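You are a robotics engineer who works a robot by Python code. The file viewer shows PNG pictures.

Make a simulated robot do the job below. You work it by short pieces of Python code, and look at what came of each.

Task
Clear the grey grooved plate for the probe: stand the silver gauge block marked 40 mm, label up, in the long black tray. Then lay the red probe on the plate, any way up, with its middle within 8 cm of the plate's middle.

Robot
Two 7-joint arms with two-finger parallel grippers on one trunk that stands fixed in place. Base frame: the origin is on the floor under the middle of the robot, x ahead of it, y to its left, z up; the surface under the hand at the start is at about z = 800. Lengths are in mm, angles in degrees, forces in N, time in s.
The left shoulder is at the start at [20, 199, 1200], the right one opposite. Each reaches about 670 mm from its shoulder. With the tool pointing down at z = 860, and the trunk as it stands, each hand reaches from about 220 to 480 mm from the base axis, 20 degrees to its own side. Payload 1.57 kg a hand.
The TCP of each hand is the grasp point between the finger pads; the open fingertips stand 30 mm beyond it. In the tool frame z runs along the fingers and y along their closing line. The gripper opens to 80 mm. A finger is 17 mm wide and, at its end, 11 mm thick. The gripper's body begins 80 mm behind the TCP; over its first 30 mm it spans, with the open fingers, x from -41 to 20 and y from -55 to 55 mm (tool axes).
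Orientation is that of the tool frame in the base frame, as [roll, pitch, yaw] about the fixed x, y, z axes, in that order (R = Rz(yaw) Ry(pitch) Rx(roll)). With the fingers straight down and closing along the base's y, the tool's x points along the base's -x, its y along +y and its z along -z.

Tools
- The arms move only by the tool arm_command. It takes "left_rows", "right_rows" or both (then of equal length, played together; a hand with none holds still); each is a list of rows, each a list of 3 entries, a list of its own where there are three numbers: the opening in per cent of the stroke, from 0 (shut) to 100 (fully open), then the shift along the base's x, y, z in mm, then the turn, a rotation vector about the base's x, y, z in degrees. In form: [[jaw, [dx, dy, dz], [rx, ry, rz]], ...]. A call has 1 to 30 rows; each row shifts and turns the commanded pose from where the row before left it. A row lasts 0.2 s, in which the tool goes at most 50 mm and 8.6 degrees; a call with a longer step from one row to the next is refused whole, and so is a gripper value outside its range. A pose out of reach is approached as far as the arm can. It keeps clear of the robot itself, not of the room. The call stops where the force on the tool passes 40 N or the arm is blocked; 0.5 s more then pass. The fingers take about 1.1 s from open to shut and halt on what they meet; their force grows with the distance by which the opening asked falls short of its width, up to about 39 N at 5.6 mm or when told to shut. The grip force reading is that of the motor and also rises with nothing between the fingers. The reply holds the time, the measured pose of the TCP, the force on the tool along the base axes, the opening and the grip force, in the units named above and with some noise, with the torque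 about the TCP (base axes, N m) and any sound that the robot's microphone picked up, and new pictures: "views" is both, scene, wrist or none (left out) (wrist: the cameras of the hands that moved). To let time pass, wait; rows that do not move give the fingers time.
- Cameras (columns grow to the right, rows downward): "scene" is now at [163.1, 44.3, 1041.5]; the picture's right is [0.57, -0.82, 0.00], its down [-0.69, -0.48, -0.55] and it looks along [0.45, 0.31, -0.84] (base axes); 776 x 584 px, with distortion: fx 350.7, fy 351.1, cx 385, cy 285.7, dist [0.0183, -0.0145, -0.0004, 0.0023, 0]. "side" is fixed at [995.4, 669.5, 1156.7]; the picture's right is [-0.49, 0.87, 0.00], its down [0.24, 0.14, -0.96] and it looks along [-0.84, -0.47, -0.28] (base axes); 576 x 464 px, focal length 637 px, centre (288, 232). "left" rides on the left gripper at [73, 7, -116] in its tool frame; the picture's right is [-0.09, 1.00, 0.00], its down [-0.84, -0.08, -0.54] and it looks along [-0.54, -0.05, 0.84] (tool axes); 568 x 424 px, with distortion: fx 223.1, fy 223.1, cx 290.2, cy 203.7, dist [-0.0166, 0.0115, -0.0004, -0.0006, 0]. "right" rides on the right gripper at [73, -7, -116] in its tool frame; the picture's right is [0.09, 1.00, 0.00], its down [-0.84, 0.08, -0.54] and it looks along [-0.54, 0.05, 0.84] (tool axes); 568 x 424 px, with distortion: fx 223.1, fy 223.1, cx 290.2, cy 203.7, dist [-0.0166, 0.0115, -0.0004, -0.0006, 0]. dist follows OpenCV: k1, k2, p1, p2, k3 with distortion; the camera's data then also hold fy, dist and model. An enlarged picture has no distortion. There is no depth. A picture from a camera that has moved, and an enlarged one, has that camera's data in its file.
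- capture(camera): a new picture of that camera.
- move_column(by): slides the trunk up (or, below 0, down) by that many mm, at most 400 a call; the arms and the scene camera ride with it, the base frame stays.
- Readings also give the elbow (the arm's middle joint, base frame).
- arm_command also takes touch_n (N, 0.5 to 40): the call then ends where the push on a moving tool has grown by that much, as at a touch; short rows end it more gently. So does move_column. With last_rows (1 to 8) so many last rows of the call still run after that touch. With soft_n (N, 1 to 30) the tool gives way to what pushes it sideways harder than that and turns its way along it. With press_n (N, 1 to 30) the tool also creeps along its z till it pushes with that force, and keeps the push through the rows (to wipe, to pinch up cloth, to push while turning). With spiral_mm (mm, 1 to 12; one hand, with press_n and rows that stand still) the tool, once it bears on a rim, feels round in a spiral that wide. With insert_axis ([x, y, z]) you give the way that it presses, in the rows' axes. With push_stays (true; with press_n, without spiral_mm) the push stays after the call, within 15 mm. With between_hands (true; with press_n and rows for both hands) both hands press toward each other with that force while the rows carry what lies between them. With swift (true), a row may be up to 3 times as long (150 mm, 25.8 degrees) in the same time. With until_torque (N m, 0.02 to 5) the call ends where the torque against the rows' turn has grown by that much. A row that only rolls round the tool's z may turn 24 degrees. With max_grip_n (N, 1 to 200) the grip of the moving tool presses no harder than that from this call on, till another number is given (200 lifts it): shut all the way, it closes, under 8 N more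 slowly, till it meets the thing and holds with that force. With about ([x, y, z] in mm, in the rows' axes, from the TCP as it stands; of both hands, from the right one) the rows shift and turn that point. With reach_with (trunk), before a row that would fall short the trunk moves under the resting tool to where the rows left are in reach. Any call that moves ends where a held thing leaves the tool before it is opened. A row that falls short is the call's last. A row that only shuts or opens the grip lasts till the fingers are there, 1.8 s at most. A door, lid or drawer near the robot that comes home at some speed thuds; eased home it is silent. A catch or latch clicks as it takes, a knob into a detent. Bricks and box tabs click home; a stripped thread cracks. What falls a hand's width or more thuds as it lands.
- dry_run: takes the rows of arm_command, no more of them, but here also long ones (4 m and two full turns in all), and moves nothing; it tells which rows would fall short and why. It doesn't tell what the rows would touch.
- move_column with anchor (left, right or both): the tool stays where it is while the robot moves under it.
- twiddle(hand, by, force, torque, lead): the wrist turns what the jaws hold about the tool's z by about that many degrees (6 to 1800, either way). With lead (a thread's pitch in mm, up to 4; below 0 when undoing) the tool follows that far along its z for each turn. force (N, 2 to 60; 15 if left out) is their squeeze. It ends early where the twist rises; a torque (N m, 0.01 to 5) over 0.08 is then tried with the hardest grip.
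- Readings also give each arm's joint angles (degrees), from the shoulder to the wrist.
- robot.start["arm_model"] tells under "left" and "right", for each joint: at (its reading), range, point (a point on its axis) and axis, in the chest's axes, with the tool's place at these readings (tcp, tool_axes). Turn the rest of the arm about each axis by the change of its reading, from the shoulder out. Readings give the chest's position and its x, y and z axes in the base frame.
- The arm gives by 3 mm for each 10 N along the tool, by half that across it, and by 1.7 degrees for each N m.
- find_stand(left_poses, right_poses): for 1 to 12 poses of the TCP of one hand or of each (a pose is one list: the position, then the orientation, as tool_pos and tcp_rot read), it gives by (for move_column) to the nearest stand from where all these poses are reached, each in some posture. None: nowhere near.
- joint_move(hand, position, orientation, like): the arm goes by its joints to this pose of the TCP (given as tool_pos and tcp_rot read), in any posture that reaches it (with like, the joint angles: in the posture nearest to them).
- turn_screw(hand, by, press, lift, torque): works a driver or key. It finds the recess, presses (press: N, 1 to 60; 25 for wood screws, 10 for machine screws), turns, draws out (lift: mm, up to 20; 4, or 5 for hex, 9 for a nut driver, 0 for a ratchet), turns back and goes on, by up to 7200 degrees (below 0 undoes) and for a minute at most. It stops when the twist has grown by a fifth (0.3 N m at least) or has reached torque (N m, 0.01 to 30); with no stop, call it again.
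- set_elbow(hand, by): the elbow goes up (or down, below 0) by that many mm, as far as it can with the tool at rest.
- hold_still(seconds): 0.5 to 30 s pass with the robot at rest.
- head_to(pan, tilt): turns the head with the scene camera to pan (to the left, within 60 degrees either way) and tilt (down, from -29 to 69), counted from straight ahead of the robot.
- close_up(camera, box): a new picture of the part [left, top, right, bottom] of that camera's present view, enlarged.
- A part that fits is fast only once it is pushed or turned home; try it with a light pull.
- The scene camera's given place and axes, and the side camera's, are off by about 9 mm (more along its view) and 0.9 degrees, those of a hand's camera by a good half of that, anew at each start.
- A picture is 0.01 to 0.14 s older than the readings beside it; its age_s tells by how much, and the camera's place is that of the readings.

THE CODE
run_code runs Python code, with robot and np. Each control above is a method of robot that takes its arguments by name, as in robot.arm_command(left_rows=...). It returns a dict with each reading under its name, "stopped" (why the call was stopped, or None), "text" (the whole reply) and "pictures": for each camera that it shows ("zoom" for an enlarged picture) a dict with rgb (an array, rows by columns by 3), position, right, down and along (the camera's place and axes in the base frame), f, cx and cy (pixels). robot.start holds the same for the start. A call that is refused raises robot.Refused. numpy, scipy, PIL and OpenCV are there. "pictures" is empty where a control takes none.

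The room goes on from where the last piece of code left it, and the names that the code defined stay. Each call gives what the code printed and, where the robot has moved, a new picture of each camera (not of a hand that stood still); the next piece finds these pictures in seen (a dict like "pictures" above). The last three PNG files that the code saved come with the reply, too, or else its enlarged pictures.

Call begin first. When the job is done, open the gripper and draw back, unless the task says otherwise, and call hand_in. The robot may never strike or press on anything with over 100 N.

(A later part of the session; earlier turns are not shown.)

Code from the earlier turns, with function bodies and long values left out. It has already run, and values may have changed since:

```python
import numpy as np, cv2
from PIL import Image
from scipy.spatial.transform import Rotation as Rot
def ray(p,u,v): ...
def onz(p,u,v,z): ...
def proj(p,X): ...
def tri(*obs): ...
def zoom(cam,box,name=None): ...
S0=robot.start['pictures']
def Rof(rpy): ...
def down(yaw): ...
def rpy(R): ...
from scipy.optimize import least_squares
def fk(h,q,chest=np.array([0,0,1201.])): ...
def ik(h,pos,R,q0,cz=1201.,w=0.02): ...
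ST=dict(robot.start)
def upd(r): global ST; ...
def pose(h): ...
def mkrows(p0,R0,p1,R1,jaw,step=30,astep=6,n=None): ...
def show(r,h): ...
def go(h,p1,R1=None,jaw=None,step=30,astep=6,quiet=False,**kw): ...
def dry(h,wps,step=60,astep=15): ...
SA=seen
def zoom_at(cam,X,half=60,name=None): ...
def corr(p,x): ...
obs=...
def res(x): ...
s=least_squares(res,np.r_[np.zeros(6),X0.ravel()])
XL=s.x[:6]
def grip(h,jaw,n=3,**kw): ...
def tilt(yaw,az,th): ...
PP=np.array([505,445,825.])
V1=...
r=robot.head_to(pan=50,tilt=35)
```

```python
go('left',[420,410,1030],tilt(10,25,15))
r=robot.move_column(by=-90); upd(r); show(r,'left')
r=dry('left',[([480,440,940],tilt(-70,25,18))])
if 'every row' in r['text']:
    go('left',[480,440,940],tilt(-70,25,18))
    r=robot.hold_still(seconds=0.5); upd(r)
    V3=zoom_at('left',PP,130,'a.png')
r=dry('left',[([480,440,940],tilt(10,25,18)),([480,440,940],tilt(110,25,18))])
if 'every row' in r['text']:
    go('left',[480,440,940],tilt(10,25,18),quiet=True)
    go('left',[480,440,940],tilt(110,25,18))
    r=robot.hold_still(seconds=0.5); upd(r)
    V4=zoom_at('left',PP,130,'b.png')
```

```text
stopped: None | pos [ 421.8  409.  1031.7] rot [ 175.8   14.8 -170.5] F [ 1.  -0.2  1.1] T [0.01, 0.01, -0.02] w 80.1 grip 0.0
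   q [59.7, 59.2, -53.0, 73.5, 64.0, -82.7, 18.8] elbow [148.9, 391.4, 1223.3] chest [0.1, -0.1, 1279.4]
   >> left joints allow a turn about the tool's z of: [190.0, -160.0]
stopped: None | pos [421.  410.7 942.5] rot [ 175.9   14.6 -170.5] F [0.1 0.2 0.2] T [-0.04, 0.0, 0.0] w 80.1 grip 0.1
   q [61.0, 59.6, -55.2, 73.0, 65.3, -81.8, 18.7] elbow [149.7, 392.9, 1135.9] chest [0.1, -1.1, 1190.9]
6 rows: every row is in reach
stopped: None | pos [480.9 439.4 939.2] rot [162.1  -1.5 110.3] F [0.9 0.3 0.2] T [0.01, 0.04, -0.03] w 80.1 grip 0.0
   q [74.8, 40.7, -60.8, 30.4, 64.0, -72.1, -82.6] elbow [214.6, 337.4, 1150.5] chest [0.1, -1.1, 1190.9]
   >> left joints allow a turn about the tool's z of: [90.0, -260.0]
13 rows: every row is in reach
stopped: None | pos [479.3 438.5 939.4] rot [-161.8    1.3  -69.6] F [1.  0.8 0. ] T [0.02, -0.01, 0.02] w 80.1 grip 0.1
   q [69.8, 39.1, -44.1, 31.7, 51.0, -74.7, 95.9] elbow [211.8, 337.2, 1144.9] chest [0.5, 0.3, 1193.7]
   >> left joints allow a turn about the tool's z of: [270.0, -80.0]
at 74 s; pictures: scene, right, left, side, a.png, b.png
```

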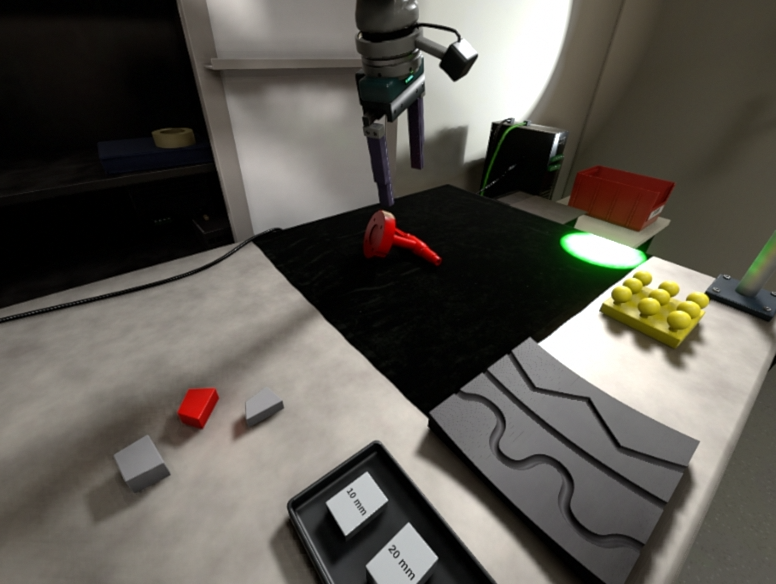

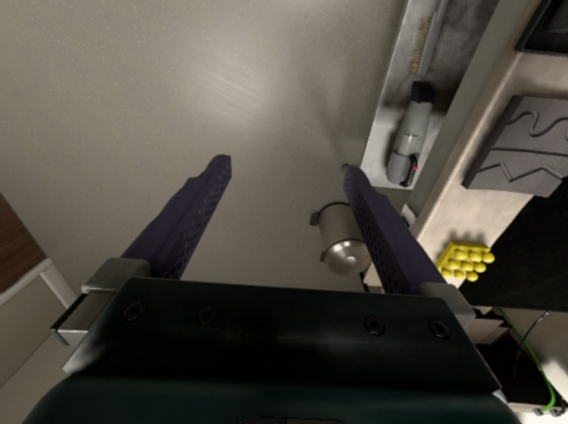

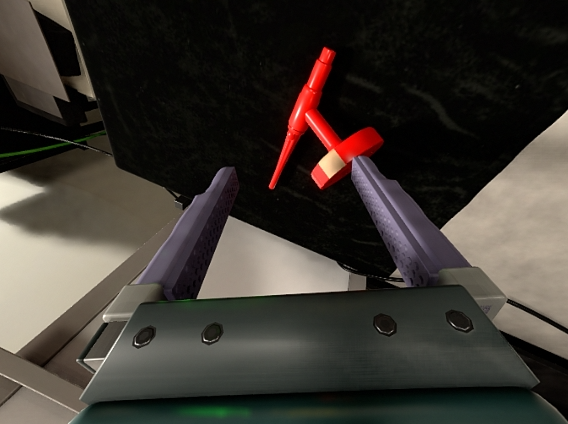

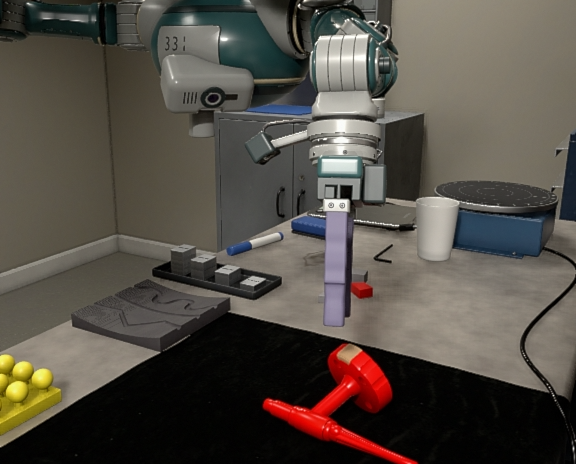

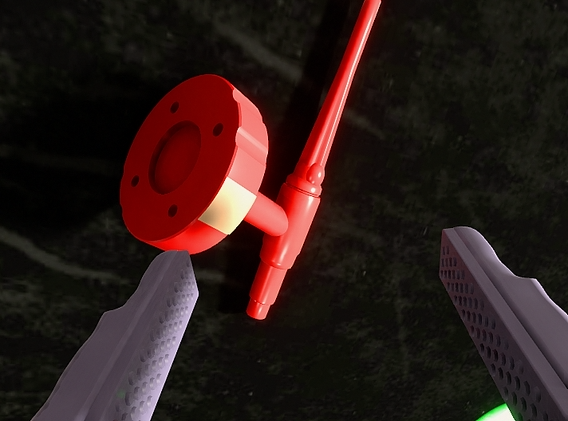

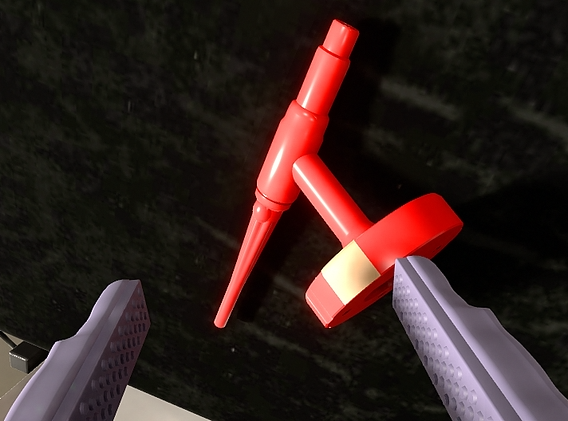

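```python
W1,W3,W4=[corr(v,XL) for v in (V1,V3,V4)]
F={}
F['butt']=tri((W1,156,181),(W3,256,316),(W4,345,26))
F['ball']=tri((W1,312,213),(W3,315,172),(W4,261,212))
F['h_u-']=tri((W1,296,127),(W3,172,211))
F['h_u+']=tri((W1,369,157),(W3,217,130))
F['h_l+']=tri((W1,366,93),(W3,174,107))
F['h_l-']=tri((W1,298,62),(W3,135,181))
F['t_back-']=tri((W1,302,165),(W3,197,219),(W4,381,276))
F['t_back+']=tri((W1,342,184),(W3,227,177),(W4,346,305))
F['t_front-']=tri((W1,283,186),(W3,229,234),(W4,354,240))
F['t_front+']=tri((W1,320,203),(W3,256,197),(W4,321,271))
for k,v in F.items(): print(k,v)
for z in (805,810,815): print('tip',onz(W4,220,325,z))
Hs=np.array([F[k][0] for k in ('h_u-','h_u+','h_l+','h_l-')]); c=Hs.mean(0)
n=np.linalg.svd(Hs-c)[2][2]; n*=np.sign(n[0]); print(c,np.round(n,3).tolist())
```

```text
butt (array([503. , 376.5, 819.6]), [1.7, 1.2, 0.7])
ball (array([516.7, 459.2, 822.7]), [0.9, 0.5, 0.8])
h_u- (array([446.6, 440.2, 863.4]), [0.6, 0.6])
h_u+ (array([459.5, 472.4, 861.1]), [0.6, 0.6])
h_l+ (array([446.3, 474.5, 828.8]), [0.6, 0.6])
h_l- (array([433.4, 442.3, 832. ]), [0.6, 0.6])
t_back- (array([454.4, 441.9, 877. ]), [0.7, 0.3, 0.8])
t_back+ (array([462.4, 458.9, 877.3]), [0.5, 0.7, 0.8])
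t_front- (array([468.9, 435.9, 869.6]), [1.2, 0.3, 1.1])
t_front+ (array([476.5, 452.4, 870.5]), [0.9, 0.5, 0.7])
tip [527.6 548.5 805. ]
tip [526.4 544.6 810. ]
tip [525.2 540.6 815. ]
[446.4 457.3 846.3] [0.848, -0.373, -0.376]
at 74 s; pictures: none, as the robot has not moved
```

```python
obs2=list(obs)
pf={7:[(V1,156,181),(V3,256,316),(V4,345,26)],8:[(V1,312,213),(V3,315,172),(V4,261,212)],9:[(V1,296,127),(V3,172,211)],10:[(V1,369,157),(V3,217,130)],11:[(V1,366,93),(V3,174,107)],12:[(V1,298,62),(V3,135,181)],
13:[(V1,302,165),(V3,197,219),(V4,381,276)],14:[(V1,342,184),(V3,227,177),(V4,346,305)],15:[(V1,283,186),(V3,229,234),(V4,354,240)],16:[(V1,320,203),(V3,256,197),(V4,321,271)]}
for i,l in pf.items():
    for P_,u,v in l: obs2.append((P_,i,(u,v),0.5 if i in(7,8) else 1.0))
X1=np.r_[s.x[6:].reshape(-1,3),[v[0] for v in F.values()]]
def res2(x):
    X=x[6:].reshape(-1,3); o=[]
    for P_,i,uv,w in obs2: o+=list(w*(proj(corr(P_,x[:6]),X[i])[0]-uv))
    return np.r_[o,x[:3]/3*1.5,x[3:6]/0.5*1.5,(X[:4,2].mean()-851.5)*2]
s2=least_squares(res2,np.r_[XL,X1.ravel()])
XL2=s2.x[:6]; XX=s2.x[6:].reshape(-1,3); print(np.round(XL2,2).tolist()); print(XX); print(np.sqrt(np.mean(s2.fun**2)))
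W1,W3,W4=[corr(v,XL2) for v in (V1,V3,V4)]
Hs=XX[9:13]; c=Hs.mean(0); n=np.linalg.svd(Hs-c)[2][2]; n*=np.sign(n[0]); print(c,np.round(n,3).tolist())
def pmask(p):
    a=p['rgb'].astype(int); R_,G_,B_=a[...,0],a[...,1],a[...,2]
    m=((R_>60)&(R_>1.7*G_)&(R_>1.7*B_))|((R_>200)&(R_-B_>20))
    m=cv2.morphologyEx(m.astype(np.uint8),cv2.MORPH_CLOSE,np.ones((5,5),np.uint8))
    fing=((B_>G_+4)&(B_>35)&(R_<1.3*B_)&(m==0)).astype(np.uint8); fing=cv2.dilate(cv2.morphologyEx(fing,cv2.MORPH_OPEN,np.ones((5,5),np.uint8)),np.ones((7,7),np.uint8))
    return m,fing==0
MS=[pmask(w) for w in (W1,W3,W4)]
def circ(c,a,r,N=28):
    a=a/np.linalg.norm(a); u=np.cross(a,[0.1,0.2,1.]); u/=np.linalg.norm(u); v=np.cross(a,u); t=np.linspace(0,2*np.pi,N,endpoint=False)
    return c+r*(np.outer(np.cos(t),u)+np.outer(np.sin(t),v))
def parts(x):
    c=x[0:3]; J=x[3:6]; bt=x[6:9]; tp=x[9:12]; Rf,Tf,rs,r1,r2,r3,r4,r5,l1,l2,l3=x[12:23]
    n=(J-c)/np.linalg.norm(J-c); b=(tp-bt)/np.linalg.norm(tp-bt)
    return [(c,c+n*Tf,Rf,Rf),(c+n*Tf,J,rs,rs),(bt,bt+b*l1,r1,r1),(bt+b*l1,bt+b*l2,r2,r2),(bt+b*l2,bt+b*l3,r3,r3),(bt+b*l3,tp,r4,r5)]
def render(p,x):
    im=np.zeros(p['rgb'].shape[:2],np.uint8)
    for A,B_,ra,rb in parts(x):
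        P=np.r_[circ(A,B_-A,ra),circ(B_,B_-A,rb)]-p['position']
        z=P@p['along']; uv=np.stack([p['cx']+p['f']*(P@p['right'])/z,p['cy']+p['f']*(P@p['down'])/z],1)
        cv2.fillConvexPoly(im,cv2.convexHull(np.round(uv*16).astype(np.int32)),255,cv2.LINE_AA,4)
    return im/255.
def resm(x):
    o=[]
    for w,(m,ok) in zip((W1,W3,W4),MS):
        d=cv2.GaussianBlur((render(w,x)-m)*ok,(0,0),2.5)[::3,::3]; o.append(d.ravel())
    nn=(x[3:6]-x[:3]); L=np.linalg.norm(nn); b=(x[9:12]-x[6:9]); b/=np.linalg.norm(b); off=x[3:6]-x[6:9]; off=off-b*(off@b)
    return np.r_[np.concatenate(o),off*2,(x[:3]-c)*0.7]
x0=np.r_[c,c+n*75,XX[7],onz(W4,220,325,806),37,17.5,8,6,8,11,7,3,10,36,78]
def jac(x):
    J=[]
    for i in range(len(x)):
        e=np.zeros(len(x)); e[i]=0.4; J.append((resm(x+e)-resm(x-e))/0.8)
    return np.array(J).T
sm=least_squares(resm,x0,jac=jac,max_nfev=25); PM=sm.x
print(PM[:12].reshape(4,3),PM[12:],sm.cost)
ims=[]
for w in (W1,W3,W4):
    im=w['rgb'].copy(); cs,_=cv2.findContours((render(w,PM)>0.5).astype(np.uint8),cv2.RETR_LIST,cv2.CHAIN_APPROX_NONE); cv2.drawContours(im,cs,-1,(0,255,255),1); ims.append(im)
Image.fromarray(np.concatenate(ims,1)).save('a.png')
for A,B_,ra,rb in parts(PM): print(min(circ(A,B_-A,ra,90)[:,2]).round(1),min(circ(B_,B_-A,rb,90)[:,2]).round(1))
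```

```text
[-4.35, -0.32, 3.71, -1.3, 0.62, 0.44]
[[369.6 104.3 851.2]
 [369.9 138.9 852. ]
 [394.4 138.4 852.1]
 [393.9 104.  851.8]
 [306.5  47.9 816.3]
 [307.1 196.5 819. ]
 [454.   47.2 822.3]
 [504.2 376.7 814.7]
 [517.8 459.6 818.6]
 [447.6 440.5 858.4]
 [460.7 472.9 856.3]
 [447.4 474.9 823.7]
 [434.4 442.6 826.8]
 [455.5 442.4 872.5]
 [463.5 459.4 872.9]
 [470.  436.3 865.1]
 [477.6 452.9 866.1]]
1.2805917387966774
[447.5 457.7 841.3] [0.849, -0.373, -0.375]
[[447.7 458.1 841.5]
 [511.8 428.5 814.3]
 [504.6 376.4 813.7]
 [527.3 537.7 816.6]] [36.  18.3  8.3  6.1  7.9 11.   7.7  2.7 10.5 36.  76.4] 91.92489011634476
807.9 801.3
827.2 806.5
807.7 807.8
806.0 806.5
803.3 804.1
807.4 813.9
at 74 s; pictures: a.png
```

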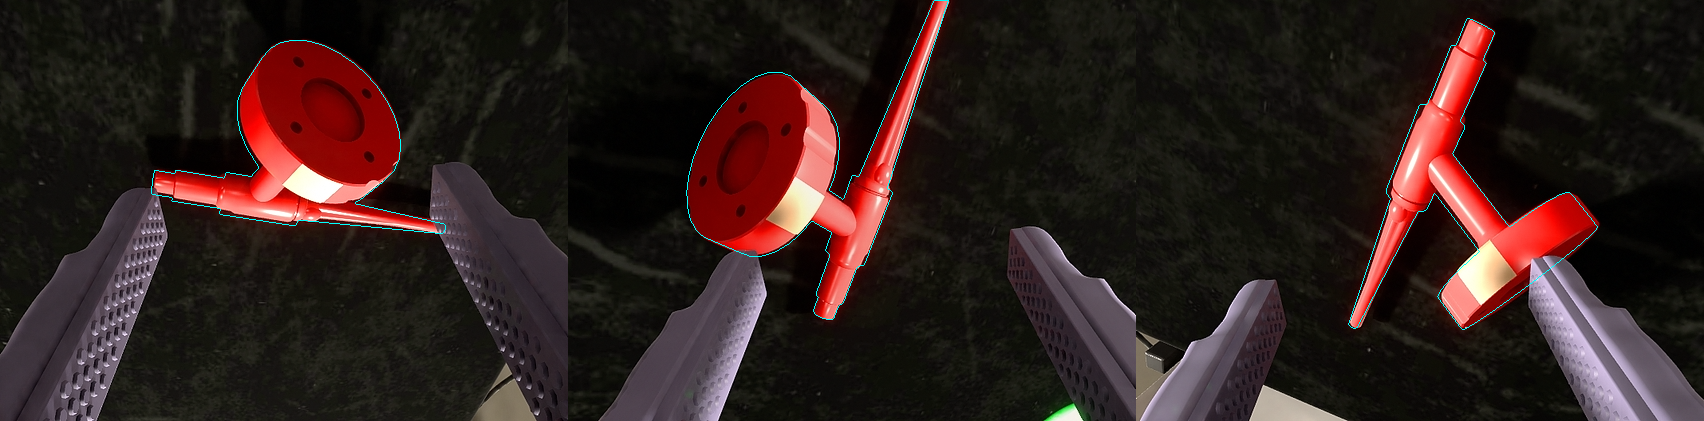

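```python
PR=parts(PM)
cP=PM[:3]; nP=(PM[3:6]-cP)/np.linalg.norm(PM[3:6]-cP); bP=(PM[9:12]-PM[6:9]); bP/=np.linalg.norm(bP)
vol=[];cg=[]
for A,B_,ra,rb in PR:
    L=np.linalg.norm(B_-A); v=np.pi*L*(ra*ra+ra*rb+rb*rb)/3; t=(ra*ra+2*ra*rb+3*rb*rb)/(4*(ra*ra+ra*rb+rb*rb)); vol.append(v); cg.append(A+t*(B_-A))
COM=np.average(cg,0,weights=vol); print('COM',COM,sum(vol)/1000,'s',(COM-cP)@nP)
def sdf(P,part):
    A,B_,ra,rb=part; L=np.linalg.norm(B_-A); a=(B_-A)/L; t=(P-A)@a; r=np.linalg.norm(P-A-np.outer(t,a),axis=1)
    dr=r-(ra+(rb-ra)*np.clip(t/L,0,1)); dt=np.maximum(-t,t-L)
    return np.where((dr<0)&(dt<0),np.maximum(dr,dt),np.hypot(np.maximum(dr,0),np.maximum(dt,0)))
def fingerpts(w):
    o=[]
    for sg in(-1,1):
        for z in np.arange(30,-81,-4.):
            th=11 if z>-5 else 16
            for x in(-8.5,-4,0,4,8.5):
                for y in(0,th/2,th): o.append([x,sg*(w/2+y),z])
    return np.array(o)
def Rzy(z,y):
    z=z/np.linalg.norm(z); y=y-z*(y@z); y/=np.linalg.norm(y); return Rot.from_matrix(np.stack([np.cross(y,z),y,z],1))
qn=np.array(ST['left_joint angles']); qn[6]=0
FP={w:fingerpts(w) for w in(16,24,32)}
out=[]
for th in(18,21,24,27,30):
  for az in(30,40,50,60,70,80):
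    z=np.array([np.sin(np.radians(th))*np.cos(np.radians(az)),np.sin(np.radians(th))*np.sin(np.radians(az)),-np.cos(np.radians(th))])
    y=np.cross(nP,z); y*=np.sign(y[1]); R=Rzy(z,y)
    for s_ in(38,42,45,48):
        d=9; tcp=cP+nP*s_-z*(30-d)
        P=np.concatenate([tcp+R.apply(FP[w]) for w in FP])
        cf=sdf(P,PR[0]).min(); cb=min(sdf(P,q).min() for q in PR[2:]); ct=P[:,2].min()-802
        wr=tcp-210*z; D=np.linalg.norm(wr-np.array([20,199,1120]))
        out.append((min(cf,cb,ct),th,az,s_,cf,cb,ct,D))
out=np.array(out); o=out[out[:,-1]<460]; print(o[np.argsort(-o[:,0])][:15])
print(tri((S0['side'],200,134),(SA['side'],200,84)), onz(S0['side'],200,134,985))
```

```text
COM [473.5 448.7 830.8] 116.57465523879272 s 29.413364603885302
[[  3.5  27.   70.   42.    4.5   6.5   3.5 459.5]
 [  3.3  24.   60.   45.    3.7   3.3   3.9 456.1]
 [  2.7  27.   60.   45.    3.9   3.8   2.7 448.8]
 [  2.4  30.   70.   42.    4.9   6.9   2.4 454.2]
 [  2.   30.   60.   42.    2.    6.9   2.7 439.9]
 [  1.8  27.   60.   42.    1.8   6.5   3.8 446.7]
 [  1.7  24.   60.   42.    1.7   6.1   5.  454. ]
 [  1.6  30.   60.   45.    4.1   4.2   1.6 442.1]
 [  1.4  30.   70.   45.    7.8   4.1   1.4 456.4]
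 [  1.2  27.   50.   48.    3.5   1.2   1.7 440.9]
 [  1.1  27.   60.   48.    6.6   1.1   1.6 451. ]
 [  0.9  30.   70.   38.    0.9  10.6   3.9 451.2]
 [  0.8  21.   50.   45.    0.8   2.9   4.9 456.2]
 [  0.8  27.   40.   48.    0.8   1.2   1.4 434.2]
 [  0.8  30.   50.   48.    3.4   1.5   0.8 433. ]]
(array([ 995.4,  669.5, 1156.7]), [0.0, 0.0]) [ -58.8 -134.4  985. ]
at 74 s; pictures: none, as the robot has not moved
```

```python
from scipy.optimize import minimize
dP=np.array([0,0,-1.])-nP*(-nP[2]); dP/=np.linalg.norm(dP); eP=np.cross(dP,nP); eP*=np.sign(eP[1])
print(np.round(nP,3).tolist(),np.round(dP,3).tolist(),np.round(eP,3).tolist())
fc=cP+nP*PM[13]/2
bodyp=np.array([[x,y,z] for x in np.linspace(-41,20,7) for y in np.linspace(-55,55,9) for z in(-80,-95,-110)])
def graspF(a,offx,past):
    z=np.cos(np.radians(a))*dP+np.sin(np.radians(a))*eP; R=Rzy(z,nP)
    return fc+R.apply([offx,0,past-30]),R
qn=np.array(ST['left_joint angles']); qn[6]=-90
for a in(45,50,55,60):
    for offx,past in((0,-17),(12,-14),(20,-6),(24,5)):
        tcp,R=graspF(a,offx,past)
        P=np.concatenate([tcp+R.apply(fingerpts(w)) for w in(19,30,44)])
        cs=sdf(P,PR[1]).min(); cb=min(sdf(P,q).min() for q in PR[2:]); Pb=tcp+R.apply(bodyp)
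        q,e=ik('left',tcp,R,qn,1130)
        print(a,offx,past,'tcp',tcp,'stem',round(cs,1),'bar',round(cb,1),'tab',round(P[:,2].min()-802,1),'body',round(Pb[:,2].min()-802,1),round(min(sdf(Pb,q_).min() for q_ in PR),1),q,round(e,1))
# resting poses on the plate
PLC=np.array([380.5,122.])
def plate_h(P):
    h=811.5+9.5*((P[:,1]-PLC[1])/75)**2
    return np.where((abs(P[:,0]-PLC[0])<=74.5)&(abs(P[:,1]-PLC[1])<=75),h,801.5)
SP=[]
for A,B_,ra,rb in PR:
    L=np.linalg.norm(B_-A)
    for t in np.linspace(0,1,max(2,int(L/2))): SP.append(circ(A+t*(B_-A),B_-A,ra+t*(rb-ra),72 if ra>20 else 24))
SP=np.concatenate(SP)-COM
def rest(psi,xy):
    def zz(r):
        R=Rot.from_rotvec(np.radians([r[0],r[1],0]))*Rot.from_euler('z',psi,degrees=True)
        P=R.apply(SP)+[xy[0],xy[1],0]; return plate_h(P)-P[:,2],P,R
    s=minimize(lambda r:zz(r)[0].max(),[0,0],method='Nelder-Mead',options=dict(xatol=.02,fatol=.002,initial_simplex=[[0,0],[3,0],[0,3]]))
    g,P,R=zz(s.x); z=g.max(); C=P[g>z-0.15]; cl=[]
    for p_ in C:
        if all(np.linalg.norm(p_[:2]-k)>12 for k in cl): cl.append(p_[:2])
    P=P+[0,0,z]
    return s.x,z,np.array(cl)-PLC,R,P
for psi in(0,-37,-82,-127):
    fl=Rot.from_euler('z',psi,degrees=True).apply([-0.99,0.14,0])[:2]; al=Rot.from_euler('z',psi,degrees=True).apply(bP)[:2]
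    for of,oa in((5,-8),(20,-10)):
        r_,z,cl,R,P=rest(psi,PLC+fl*of+al*oa)
        print(psi,of,oa,'com',fl*of+al*oa,'tilt',r_,'z',round(z,1),'contacts',cl.round(0).tolist(),'bbox',P.min(0)[:2]-PLC,P.max(0)[:2]-PLC,'minz',P[:,2].min().round(1))
```

```text
[0.847, -0.391, -0.36] [-0.327, 0.151, -0.933] [0.419, 0.908, -0.0]
45 0 -17 tcp [452.3 419.3 869.2] stem 8.7 bar 26.3 tab 29.9 body 73.2 87.0 [  67.3   30.9  -73.9   48.8   25.3  -92.2 -103.6] 0.0
45 12 -14 tcp [458.8 428.  875.2] stem 6.1 bar 25.3 tab 35.9 body 79.1 84.1 [  68.8   29.5  -73.6   43.7   25.2  -89.7 -106.3] 0.0
45 20 -6 tcp [463.6 438.3 875.2] stem 4.7 bar 22.8 tab 35.9 body 79.1 76.8 [  69.7   27.6  -73.3   37.1   24.9  -85.9 -108.8] 0.0
45 24 5 tcp [466.4 448.6 870.5] stem 7.2 bar 18.6 tab 31.3 body 74.5 67.0 [  70.3   24.9  -73.    28.8   24.5  -80.8 -111.2] 0.0
50 0 -17 tcp [450.2 417.3 866.4] stem 8.7 bar 26.2 tab 28.5 body 63.3 84.8 [ 65.1  32.5 -75.9  54.8  21.5 -93.5 -99.2] 0.0
50 12 -14 tcp [456.7 425.2 873.2] stem 6.1 bar 25.4 tab 35.2 body 70.1 81.9 [  66.5   31.7  -75.6   51.1   21.5  -91.5 -101.5] 0.0
50 20 -6 tcp [461.8 435.3 874.1] stem 4.7 bar 23.1 tab 36.2 body 71.0 74.3 [  67.2   30.6  -75.4   46.2   21.4  -88.4 -103.5] 0.0
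50 24 5 tcp [465.1 445.9 870.4] stem 7.2 bar 19.2 tab 32.4 body 67.2 64.3 [  67.5   29.2  -75.2   40.6   21.2  -84.5 -105.1] 0.0
55 0 -17 tcp [448.1 415.5 863.4] stem 8.7 bar 26.1 tab 26.9 body 53.0 82.7 [ 63.   33.4 -78.   58.9  17.3 -94.4 -95.3] 0.0
55 12 -14 tcp [454.6 422.7 870.9] stem 6.1 bar 25.4 tab 34.5 body 60.6 79.9 [ 64.4  33.  -77.6  56.1  17.5 -92.8 -97.3] 0.0
55 20 -6 tcp [459.9 432.6 872.8] stem 4.7 bar 23.4 tab 36.3 body 62.4 72.2 [ 65.1  32.3 -77.4  52.2  17.4 -90.  -99. ] 0.0
55 24 5 tcp [463.7 443.3 869.9] stem 7.2 bar 19.8 tab 33.5 body 59.6 62.0 [  65.2   31.4  -77.2   47.5   17.2  -86.5 -100.3] 0.0
60 0 -17 tcp [446.  414.  860.1] stem 8.7 bar 26.1 tab 25.4 body 42.5 81.1 [ 61.   33.8 -80.1  61.5  12.8 -95.  -91.8] 0.0
60 12 -14 tcp [452.5 420.5 868.4] stem 6.1 bar 25.3 tab 33.7 body 50.8 78.2 [ 62.4  33.6 -79.7  59.6  13.1 -93.8 -93.6] 0.0
60 20 -6 tcp [458.1 429.9 871.2] stem 4.7 bar 23.7 tab 36.4 body 53.6 70.6 [ 63.1  33.3 -79.4  56.3  13.1 -91.2 -95.1] 0.0
60 24 5 tcp [462.2 440.7 869.3] stem 7.2 bar 20.4 tab 34.5 body 51.7 60.1 [ 63.3  32.6 -79.1  52.1  12.9 -87.9 -96.2] 0.0
0 5 -8 com [-6.1 -7.2] tilt [-2.5 -0.5] z 841.5 contacts [[-29.0, -3.0], [28.0, -70.0], [48.0, 75.0]] bbox [-51. -81.] [50.6 81.4] minz 811.5
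0 20 -10 com [-21.2  -7.1] tilt [-2.5 -0.5] z 841.5 contacts [[-44.0, -3.0], [13.0, -70.0], [32.0, 75.0]] bbox [-66.1 -80.9] [35.4 81.5] minz 811.5
-37 5 -8 com [-9.2 -2.1] tilt [-3.6  5.9] z 841.5 contacts [[-22.0, 17.0], [-3.0, -56.0], [22.0, -31.0]] bbox [-56.1 -83.7] [87.1 40.9] minz 812.0
-37 20 -10 com [-21.2   7.1] tilt [-1.5  5.2] z 841.6 contacts [[-33.0, 28.0], [-15.0, -46.0], [74.0, 45.0]] bbox [-68.1 -74. ] [75.5 50.4] minz 812.4
-82 5 -8 com [-8.  5.] tilt [1.7 1. ] z 841.8 contacts [[-6.0, 29.0], [-40.0, -37.0], [-27.0, -37.0], [-14.0, -37.0], [-1.0, -37.0]] bbox [-75.6 -46.3] [87.3 48.5] minz 812.9
-82 20 -10 com [-10.  20.] tilt [4.9 1. ] z 842.5 contacts [[-8.0, 46.0], [-42.0, -20.0], [-29.0, -20.0], [-16.0, -20.0], [-3.0, -21.0]] bbox [-77.6 -30.3] [85.3 64.3] minz 812.2
-127 5 -8 com [-2.1  9.2] tilt [ 1.2 -2.1] z 841.0 contacts [[16.0, 27.0], [-53.0, 1.0], [-28.0, -24.0]] bbox [-82.1 -88.9] [41.7 56.5] minz 811.5
-127 20 -10 com [ 7.1 21.2] tilt [ 3.2 -2.3] z 841.7 contacts [[25.0, 40.0], [-44.0, 14.0], [46.0, -75.0]] bbox [-72.9 -76.3] [51.  68.3] minz 811.9
at 74 s; pictures: none, as the robot has not moved
```

```python
TG,RG=graspF(50,23,3); zG=RG.apply([0,0,1]); xG=RG.apply([1,0,0]); print(TG,rpy(RG),zG,xG)
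PRE=TG-zG*65
wps=[([450,410,1000],tilt(10,25,18)),([450,400,1000],tilt(-80,40,22)),(PRE+[0,0,75],RG)]
r=dry('left',wps)
if 'every row' in r['text']:
    for p_,R_ in wps: go('left',p_,R_,jaw=60)
    r=robot.move_column(by=-40); upd(r); show(r,'left')
    dry('left',[(PRE,RG),(TG,RG),(TG+[0,0,70],RG)],step=25)
```

```text
[464.3 443.9 870.8] [-149.03767547247358, -45.621566754582815, 42.01736012920971] [ 0.1  0.8 -0.6] [0.5 0.5 0.7]
19 rows: every row is in reach
stopped: None | pos [451.4 408.2 999.9] rot [ 174.8   17.4 -170.6] F [-0.5 -0.5  0.2] T [0.01, -0.03, 0.02] w 47.9 grip 0.0
   q [69.1, 53.0, -50.2, 65.9, 59.2, -89.4, 14.6] elbow [177.3, 376.9, 1154.0] chest [0.5, 0.3, 1193.7]
   >> left joints allow a turn about the tool's z of: [190.0, -210.0]
stopped: None | pos [ 449.   402.4 1000.6] rot [161.  -11.  101.8] F [ 0.1 -1.1  0.1] T [0.0, 0.03, -0.03] w 47.9 grip 0.0
   q [74.4, 55.5, -63.7, 73.4, 59.9, -87.5, -66.4] elbow [172.2, 383.0, 1162.2] chest [0.8, 0.1, 1190.6]
   >> left joints allow a turn about the tool's z of: [110.0, -300.0]
stopped: None | pos [456.3 393.2 985.4] rot [-149.2  -45.5   42.4] F [ 0.3  0.5 -0.3] T [-0.02, 0.01, 0.01] w 47.9 grip 0.1
   q [78.7, 33.1, -89.6, 61.2, 35.1, -100.4, -96.2] elbow [231.9, 311.3, 1152.9] chest [0.8, -0.0, 1190.6]
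   >> left joints allow a turn about the tool's z of: [80.0, -310.0]
stopped: None | pos [456.5 393.4 946.5] rot [-149.3  -45.6   42.6] F [ 1.2  0.1 -0.1] T [0.02, 0.01, -0.01] w 47.9 grip 0.1
   q [80.2, 33.0, -92.8, 61.0, 37.5, -99.4, -95.0] elbow [232.5, 307.8, 1117.9] chest [-1.3, -0.5, 1152.9]
8 rows: every row is in reach
at 85 s; pictures: scene, right, left, side
```

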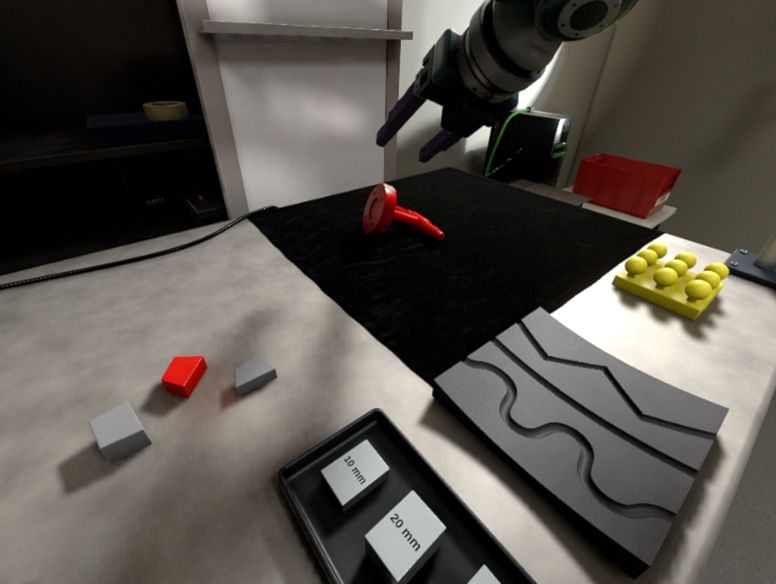

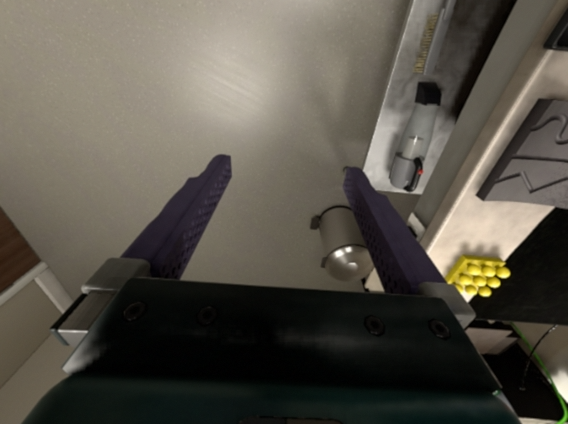

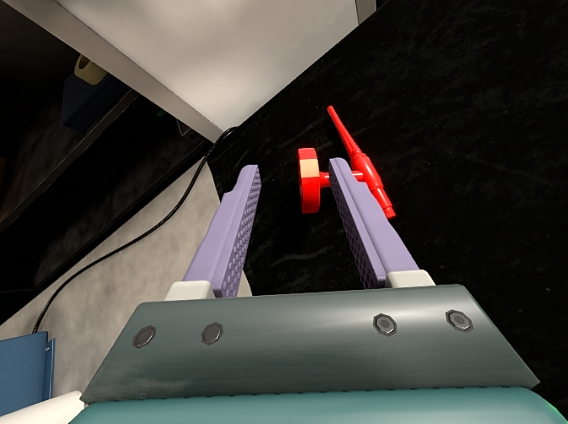

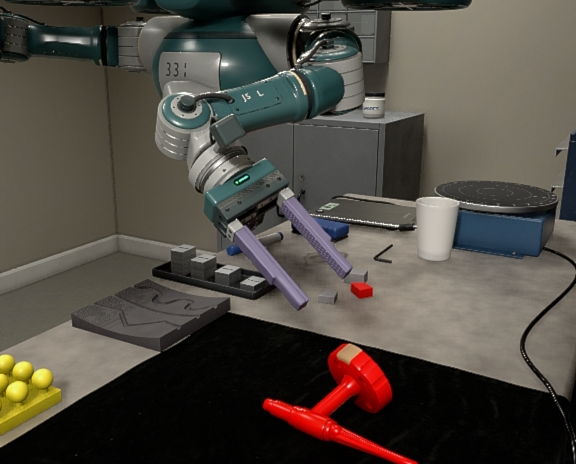

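```python
def overlay(p,x,name):
    w=corr(p,XL2); im=w['rgb'].copy(); cs,_=cv2.findContours((render(w,x)>0.5).astype(np.uint8),cv2.RETR_LIST,cv2.CHAIN_APPROX_NONE); cv2.drawContours(im,cs,-1,(0,255,255),1); Image.fromarray(im).save(name)
go('left',PRE,RG,step=15)
r=robot.hold_still(seconds=0.5); upd(r)
V5=zoom_at('left',fc,100); overlay(V5,PM,'a.png')
zoom('side',[240,280,440,440],'b.png')
```

```text
stopped: None | pos [456.1 392.  907.3] rot [-149.3  -45.5   42.1] F [0.9 0.  0. ] T [0.04, -0.02, 0.0] w 47.9 grip 0.1
   q [75.4, 30.5, -93.3, 56.0, 35.9, -94.4, -92.9] elbow [234.4, 296.6, 1094.5] chest [-1.3, -0.5, 1152.9]
   >> left joints allow a turn about the tool's z of: [80.0, -300.0]
at 87 s; pictures: scene, left, side, a.png, b.png
```

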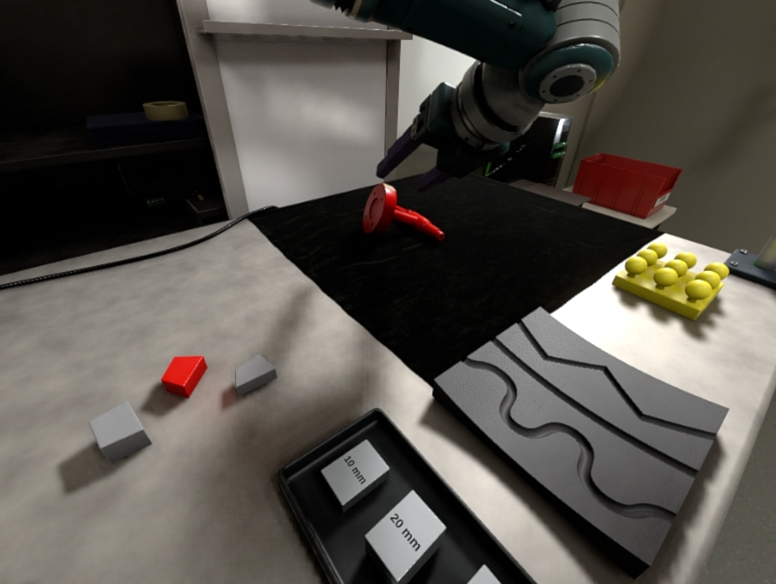

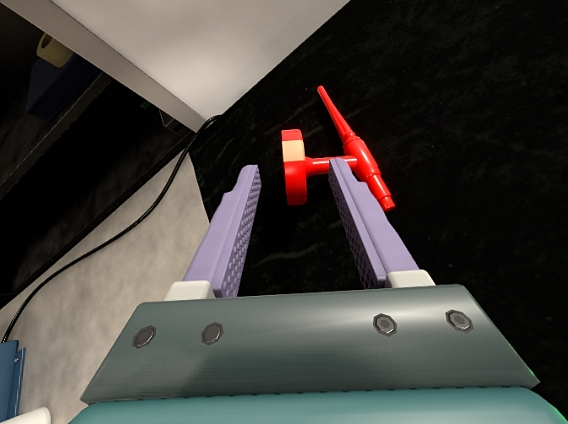

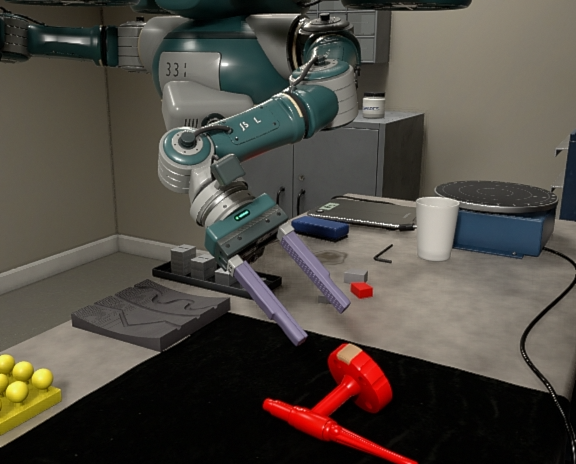

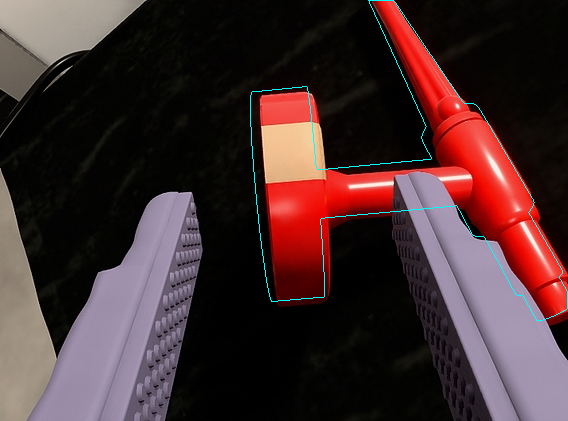

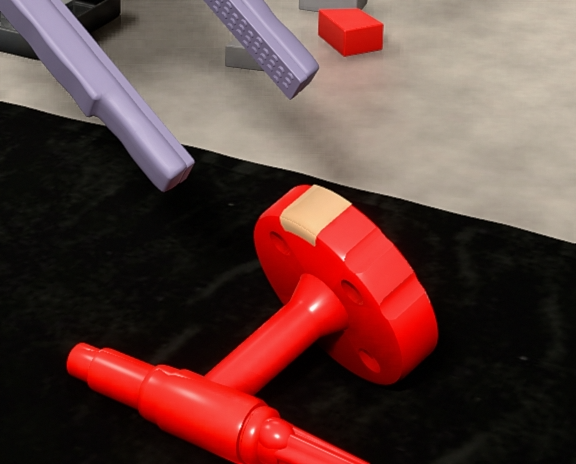

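```python
TG2=TG+nP*1.0
r=go('left',TG2-zG*25,RG,step=8,touch_n=3)
if not r['stopped']: r=go('left',TG2,RG,step=5,touch_n=3)
r=robot.hold_still(seconds=0.5); upd(r)
V6=zoom_at('left',fc,100); overlay(V6,PM,'a.png')
zoom('side',[240,280,440,440],'b.png')
zoom_at('scene',fc,60,'c.png');
```

```text
stopped: None | pos [464.  422.3 887.3] rot [-148.7  -45.3   41.6] F [ 0.2  0.  -0.6] T [-0.04, 0.02, -0.01] w 47.9 grip 0.1
   q [72.8, 28.0, -93.5, 42.9, 35.1, -84.8, -97.3] elbow [228.7, 291.2, 1085.7] chest [-1.3, -0.5, 1152.9]
   >> left joints allow a turn about the tool's z of: [80.0, -290.0]
stopped: None | pos [464.6 445.7 871.5] rot [-149.1  -46.1   42.2] F [0.  1.1 0.8] T [0.0, 0.0, -0.03] w 47.9 grip 0.1
   q [70.3, 25.5, -93.1, 32.4, 34.7, -77.0, -99.4] elbow [233.5, 276.3, 1075.8] chest [-1.3, -0.5, 1152.9]
   >> left joints allow a turn about the tool's z of: [70.0, -280.0]
at 91 s; pictures: scene, left, side, a.png, b.png, c.png
```

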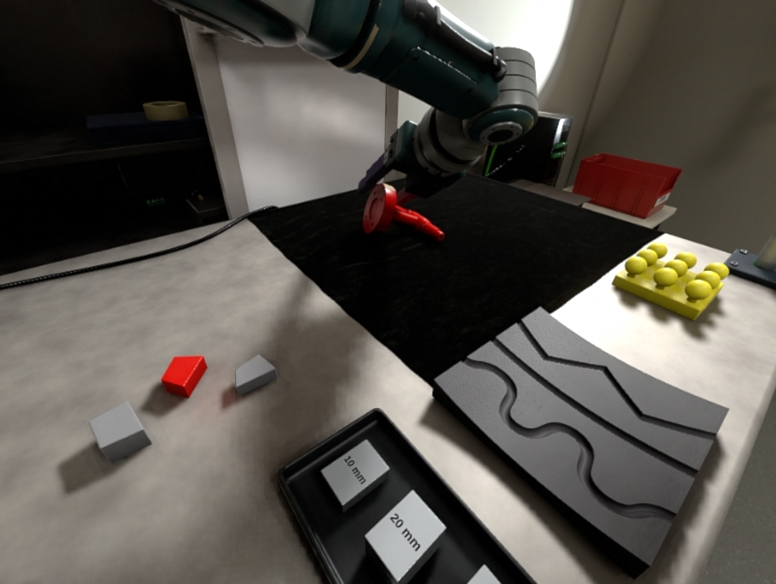

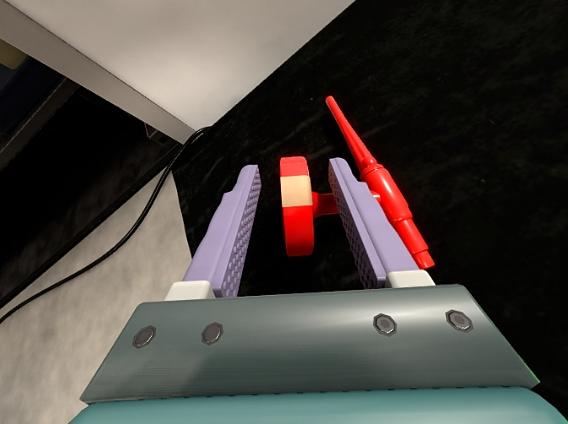

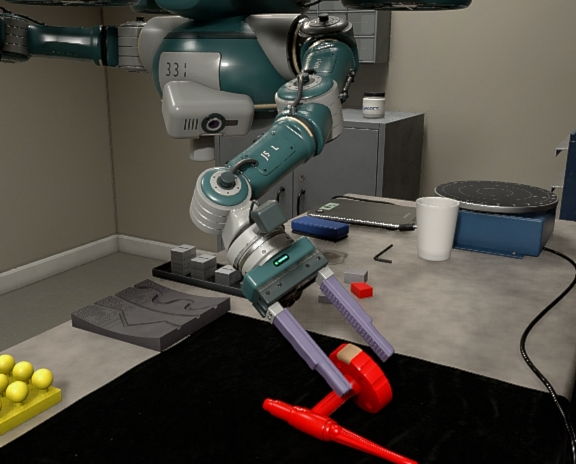

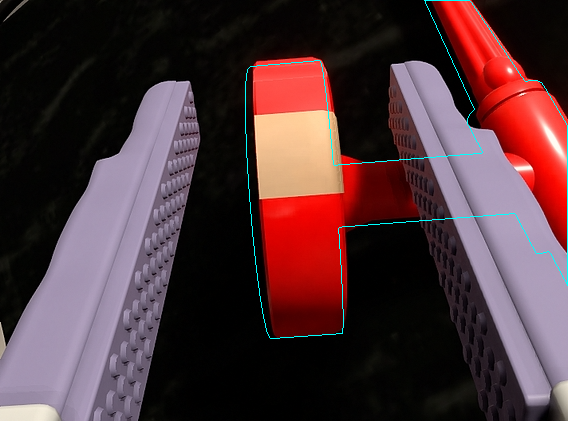

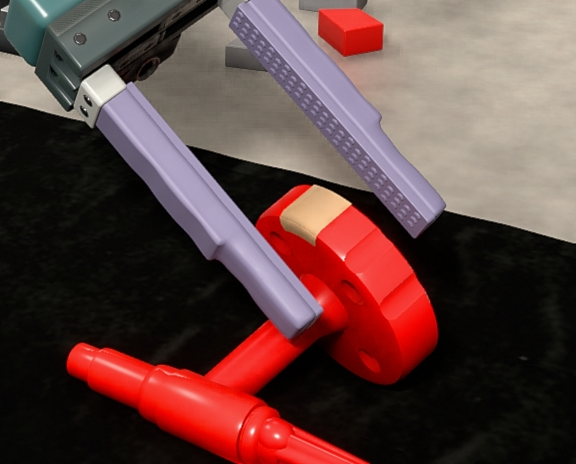

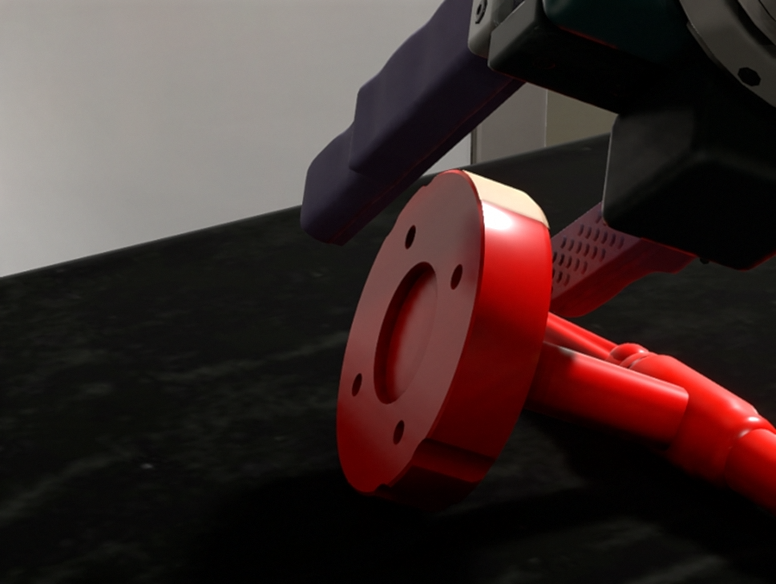

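```python
r=go('left',TG2+zG*5,RG,step=3,touch_n=3)
grip('left',0,5,max_grip_n=35)
PGp=pose('left')
if 13<ST['left_width']<22:
    go('left',PGp[0]+[0,0,25],PGp[1],step=5)
    r=robot.hold_still(seconds=1); upd(r); show(r,'left')
V7=zoom('left',[200,70,460,265],'a.png')
zoom('side',[240,280,440,440],'b.png');
```

```text
stopped: None | pos [466.4 445.5 866.3] rot [-148.6  -45.4   41.8] F [ 0.2 -0.8 -0.4] T [0.02, -0.01, 0.04] w 47.9 grip 0.0
   q [69.8, 22.2, -92.8, 25.4, 35.3, -74.1, -102.1] elbow [235.8, 265.6, 1070.7] chest [-1.2, -0.6, 1152.9]
   >> left joints allow a turn about the tool's z of: [70.0, -280.0]
stopped: None | pos [465.8 447.7 868. ] rot [-148.5  -45.5   41.6] F [-0.4  0.7 -0.2] T [0.0, -0.01, 0.02] w 17.3 grip 32.6
   q [69.8, 21.3, -92.7, 23.4, 35.4, -73.3, -102.9] elbow [236.7, 262.5, 1072.4] chest [-1.3, -0.5, 1152.9]
   >> left joints allow a turn about the tool's z of: [70.0, -280.0]
stopped: None | pos [466.9 445.9 890.7] rot [-148.6  -45.4   41.7] F [-1.5 -0.2 -1.5] T [-0.04, 0.0, -0.03] w 17.3 grip 32.4
   q [72.8, 28.1, -92.4, 37.1, 34.9, -80.5, -101.3] elbow [231.5, 288.6, 1085.0] chest [-1.3, -0.6, 1152.9]
   >> left joints allow a turn about the tool's z of: [70.0, -290.0]
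stopped: None | pos [466.9 445.8 890.5] rot [-148.6  -45.4   41.7] F [ 0.  -0.3 -0.2] T [-0.03, -0.01, -0.01] w 17.3 grip 32.3
   q [72.8, 28.0, -92.4, 37.1, 34.9, -80.5, -101.3] elbow [231.5, 288.6, 1085.0] chest [-1.3, -0.5, 1152.9]
at 96 s; pictures: scene, left, side, a.png, b.png
```

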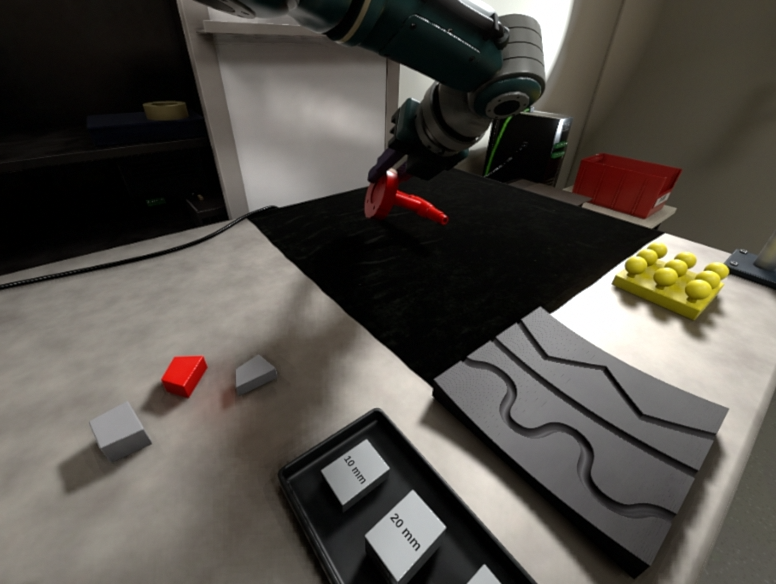

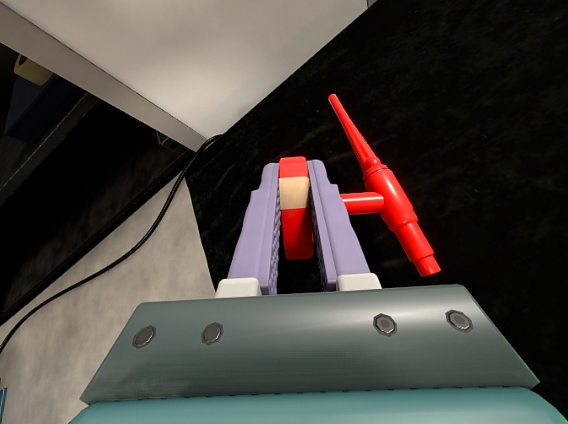

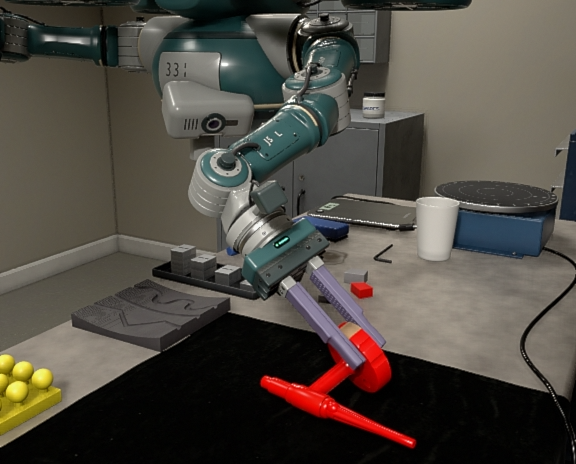

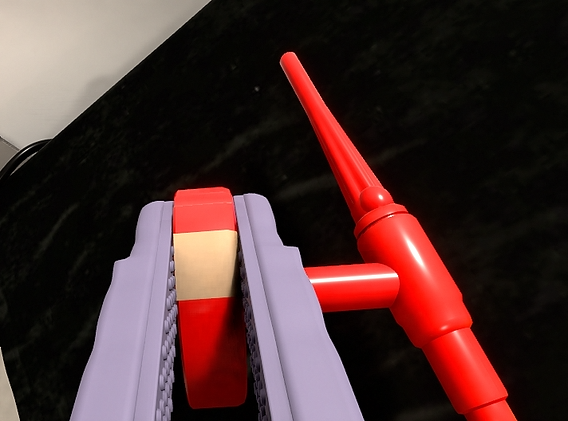

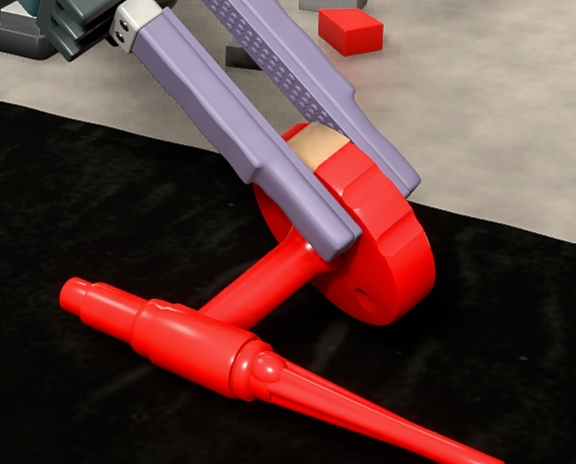

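```python
def target(psi,xy):
    r_,z,cl,R,P=rest(psi,xy)
    com=np.array([xy[0],xy[1],z]); print('tilt',r_,'z',round(z,1),'contacts',cl.round(0).tolist(),'bbox',P.min(0)[:2]-PLC,P.max(0)[:2]-PLC)
    return com+R.apply(PGp[0]-COM), R*PGp[1], com, R
go('left',PGp[0]+[-10,-10,50],PGp[1],step=10)
r=robot.move_column(by=70); upd(r); show(r,'left')
for psi in(-82,-100):
    TT,RT,comT,RR=target(psi,PLC+[-6,10]); print(TT,rpy(RT),RT.apply([0,0,1]),'wrist',TT-210*RT.apply([0,0,1]))
    Pb=TT+RT.apply(bodyp); print('body min z',Pb[:,2].min())
    Rm=Rot.from_euler('z',psi/2,degrees=True)*PGp[1]
    dry('left',[([440,300,960],Rm),(TT+[0,0,60],RT),(TT,RT),(TT-RT.apply([0,0,70]),RT)],step=30,astep=10)
```

```text
stopped: None | pos [454.1 438.6 917.9] rot [-148.6  -45.4   41.8] F [-0.8 -0.6 -0.7] T [0.02, -0.02, 0.01] w 17.3 grip 32.7
   q [76.0, 36.2, -91.8, 55.1, 34.9, -90.4, -98.4] elbow [219.4, 318.5, 1101.7] chest [-1.3, -0.5, 1152.9]
   >> left joints allow a turn about the tool's z of: [80.0, -300.0]
stopped: None | pos [454.9 439.6 986.7] rot [-148.5  -45.3   41.7] F [-1.   0.4 -0.2] T [0.0, 0.02, 0.01] w 17.3 grip 32.6
   q [77.4, 36.1, -94.7, 54.9, 37.0, -89.7, -97.7] elbow [224.7, 318.4, 1174.5] chest [-1.1, 0.1, 1221.8]
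tilt [2.8 1. ] z 841.9 contacts [[-4.0, 35.0], [-38.0, -32.0], [-25.0, -32.0], [-12.0, -32.0], [1.0, -32.0]] bbox [-73.6 -41. ] [89.3 53.8]
[373.1 137.7 879.5] [-146.54805133468875, -42.91807174277108, -41.761464344275716] [ 0.8  0.  -0.6] wrist [ 207.   130.8 1007.8]
body min z 878.2259473067656
16 rows: every row is in reach
tilt [ 2.3 -1.3] z 841.7 contacts [[2.0, 35.0], [-48.0, -20.0], [-36.0, -24.0], [-24.0, -28.0], [-12.0, -32.0]] bbox [-84.  -60.4] [73.4 57.2]
[374.  138.3 879.1] [-145.2659640368575, -44.208432501232345, -60.68143203103469] [ 0.8 -0.2 -0.6] wrist [ 210.7  184.6 1002.8]
body min z 875.198552438779
17 rows: every row is in reach
at 99 s; pictures: scene, right, left, side
```

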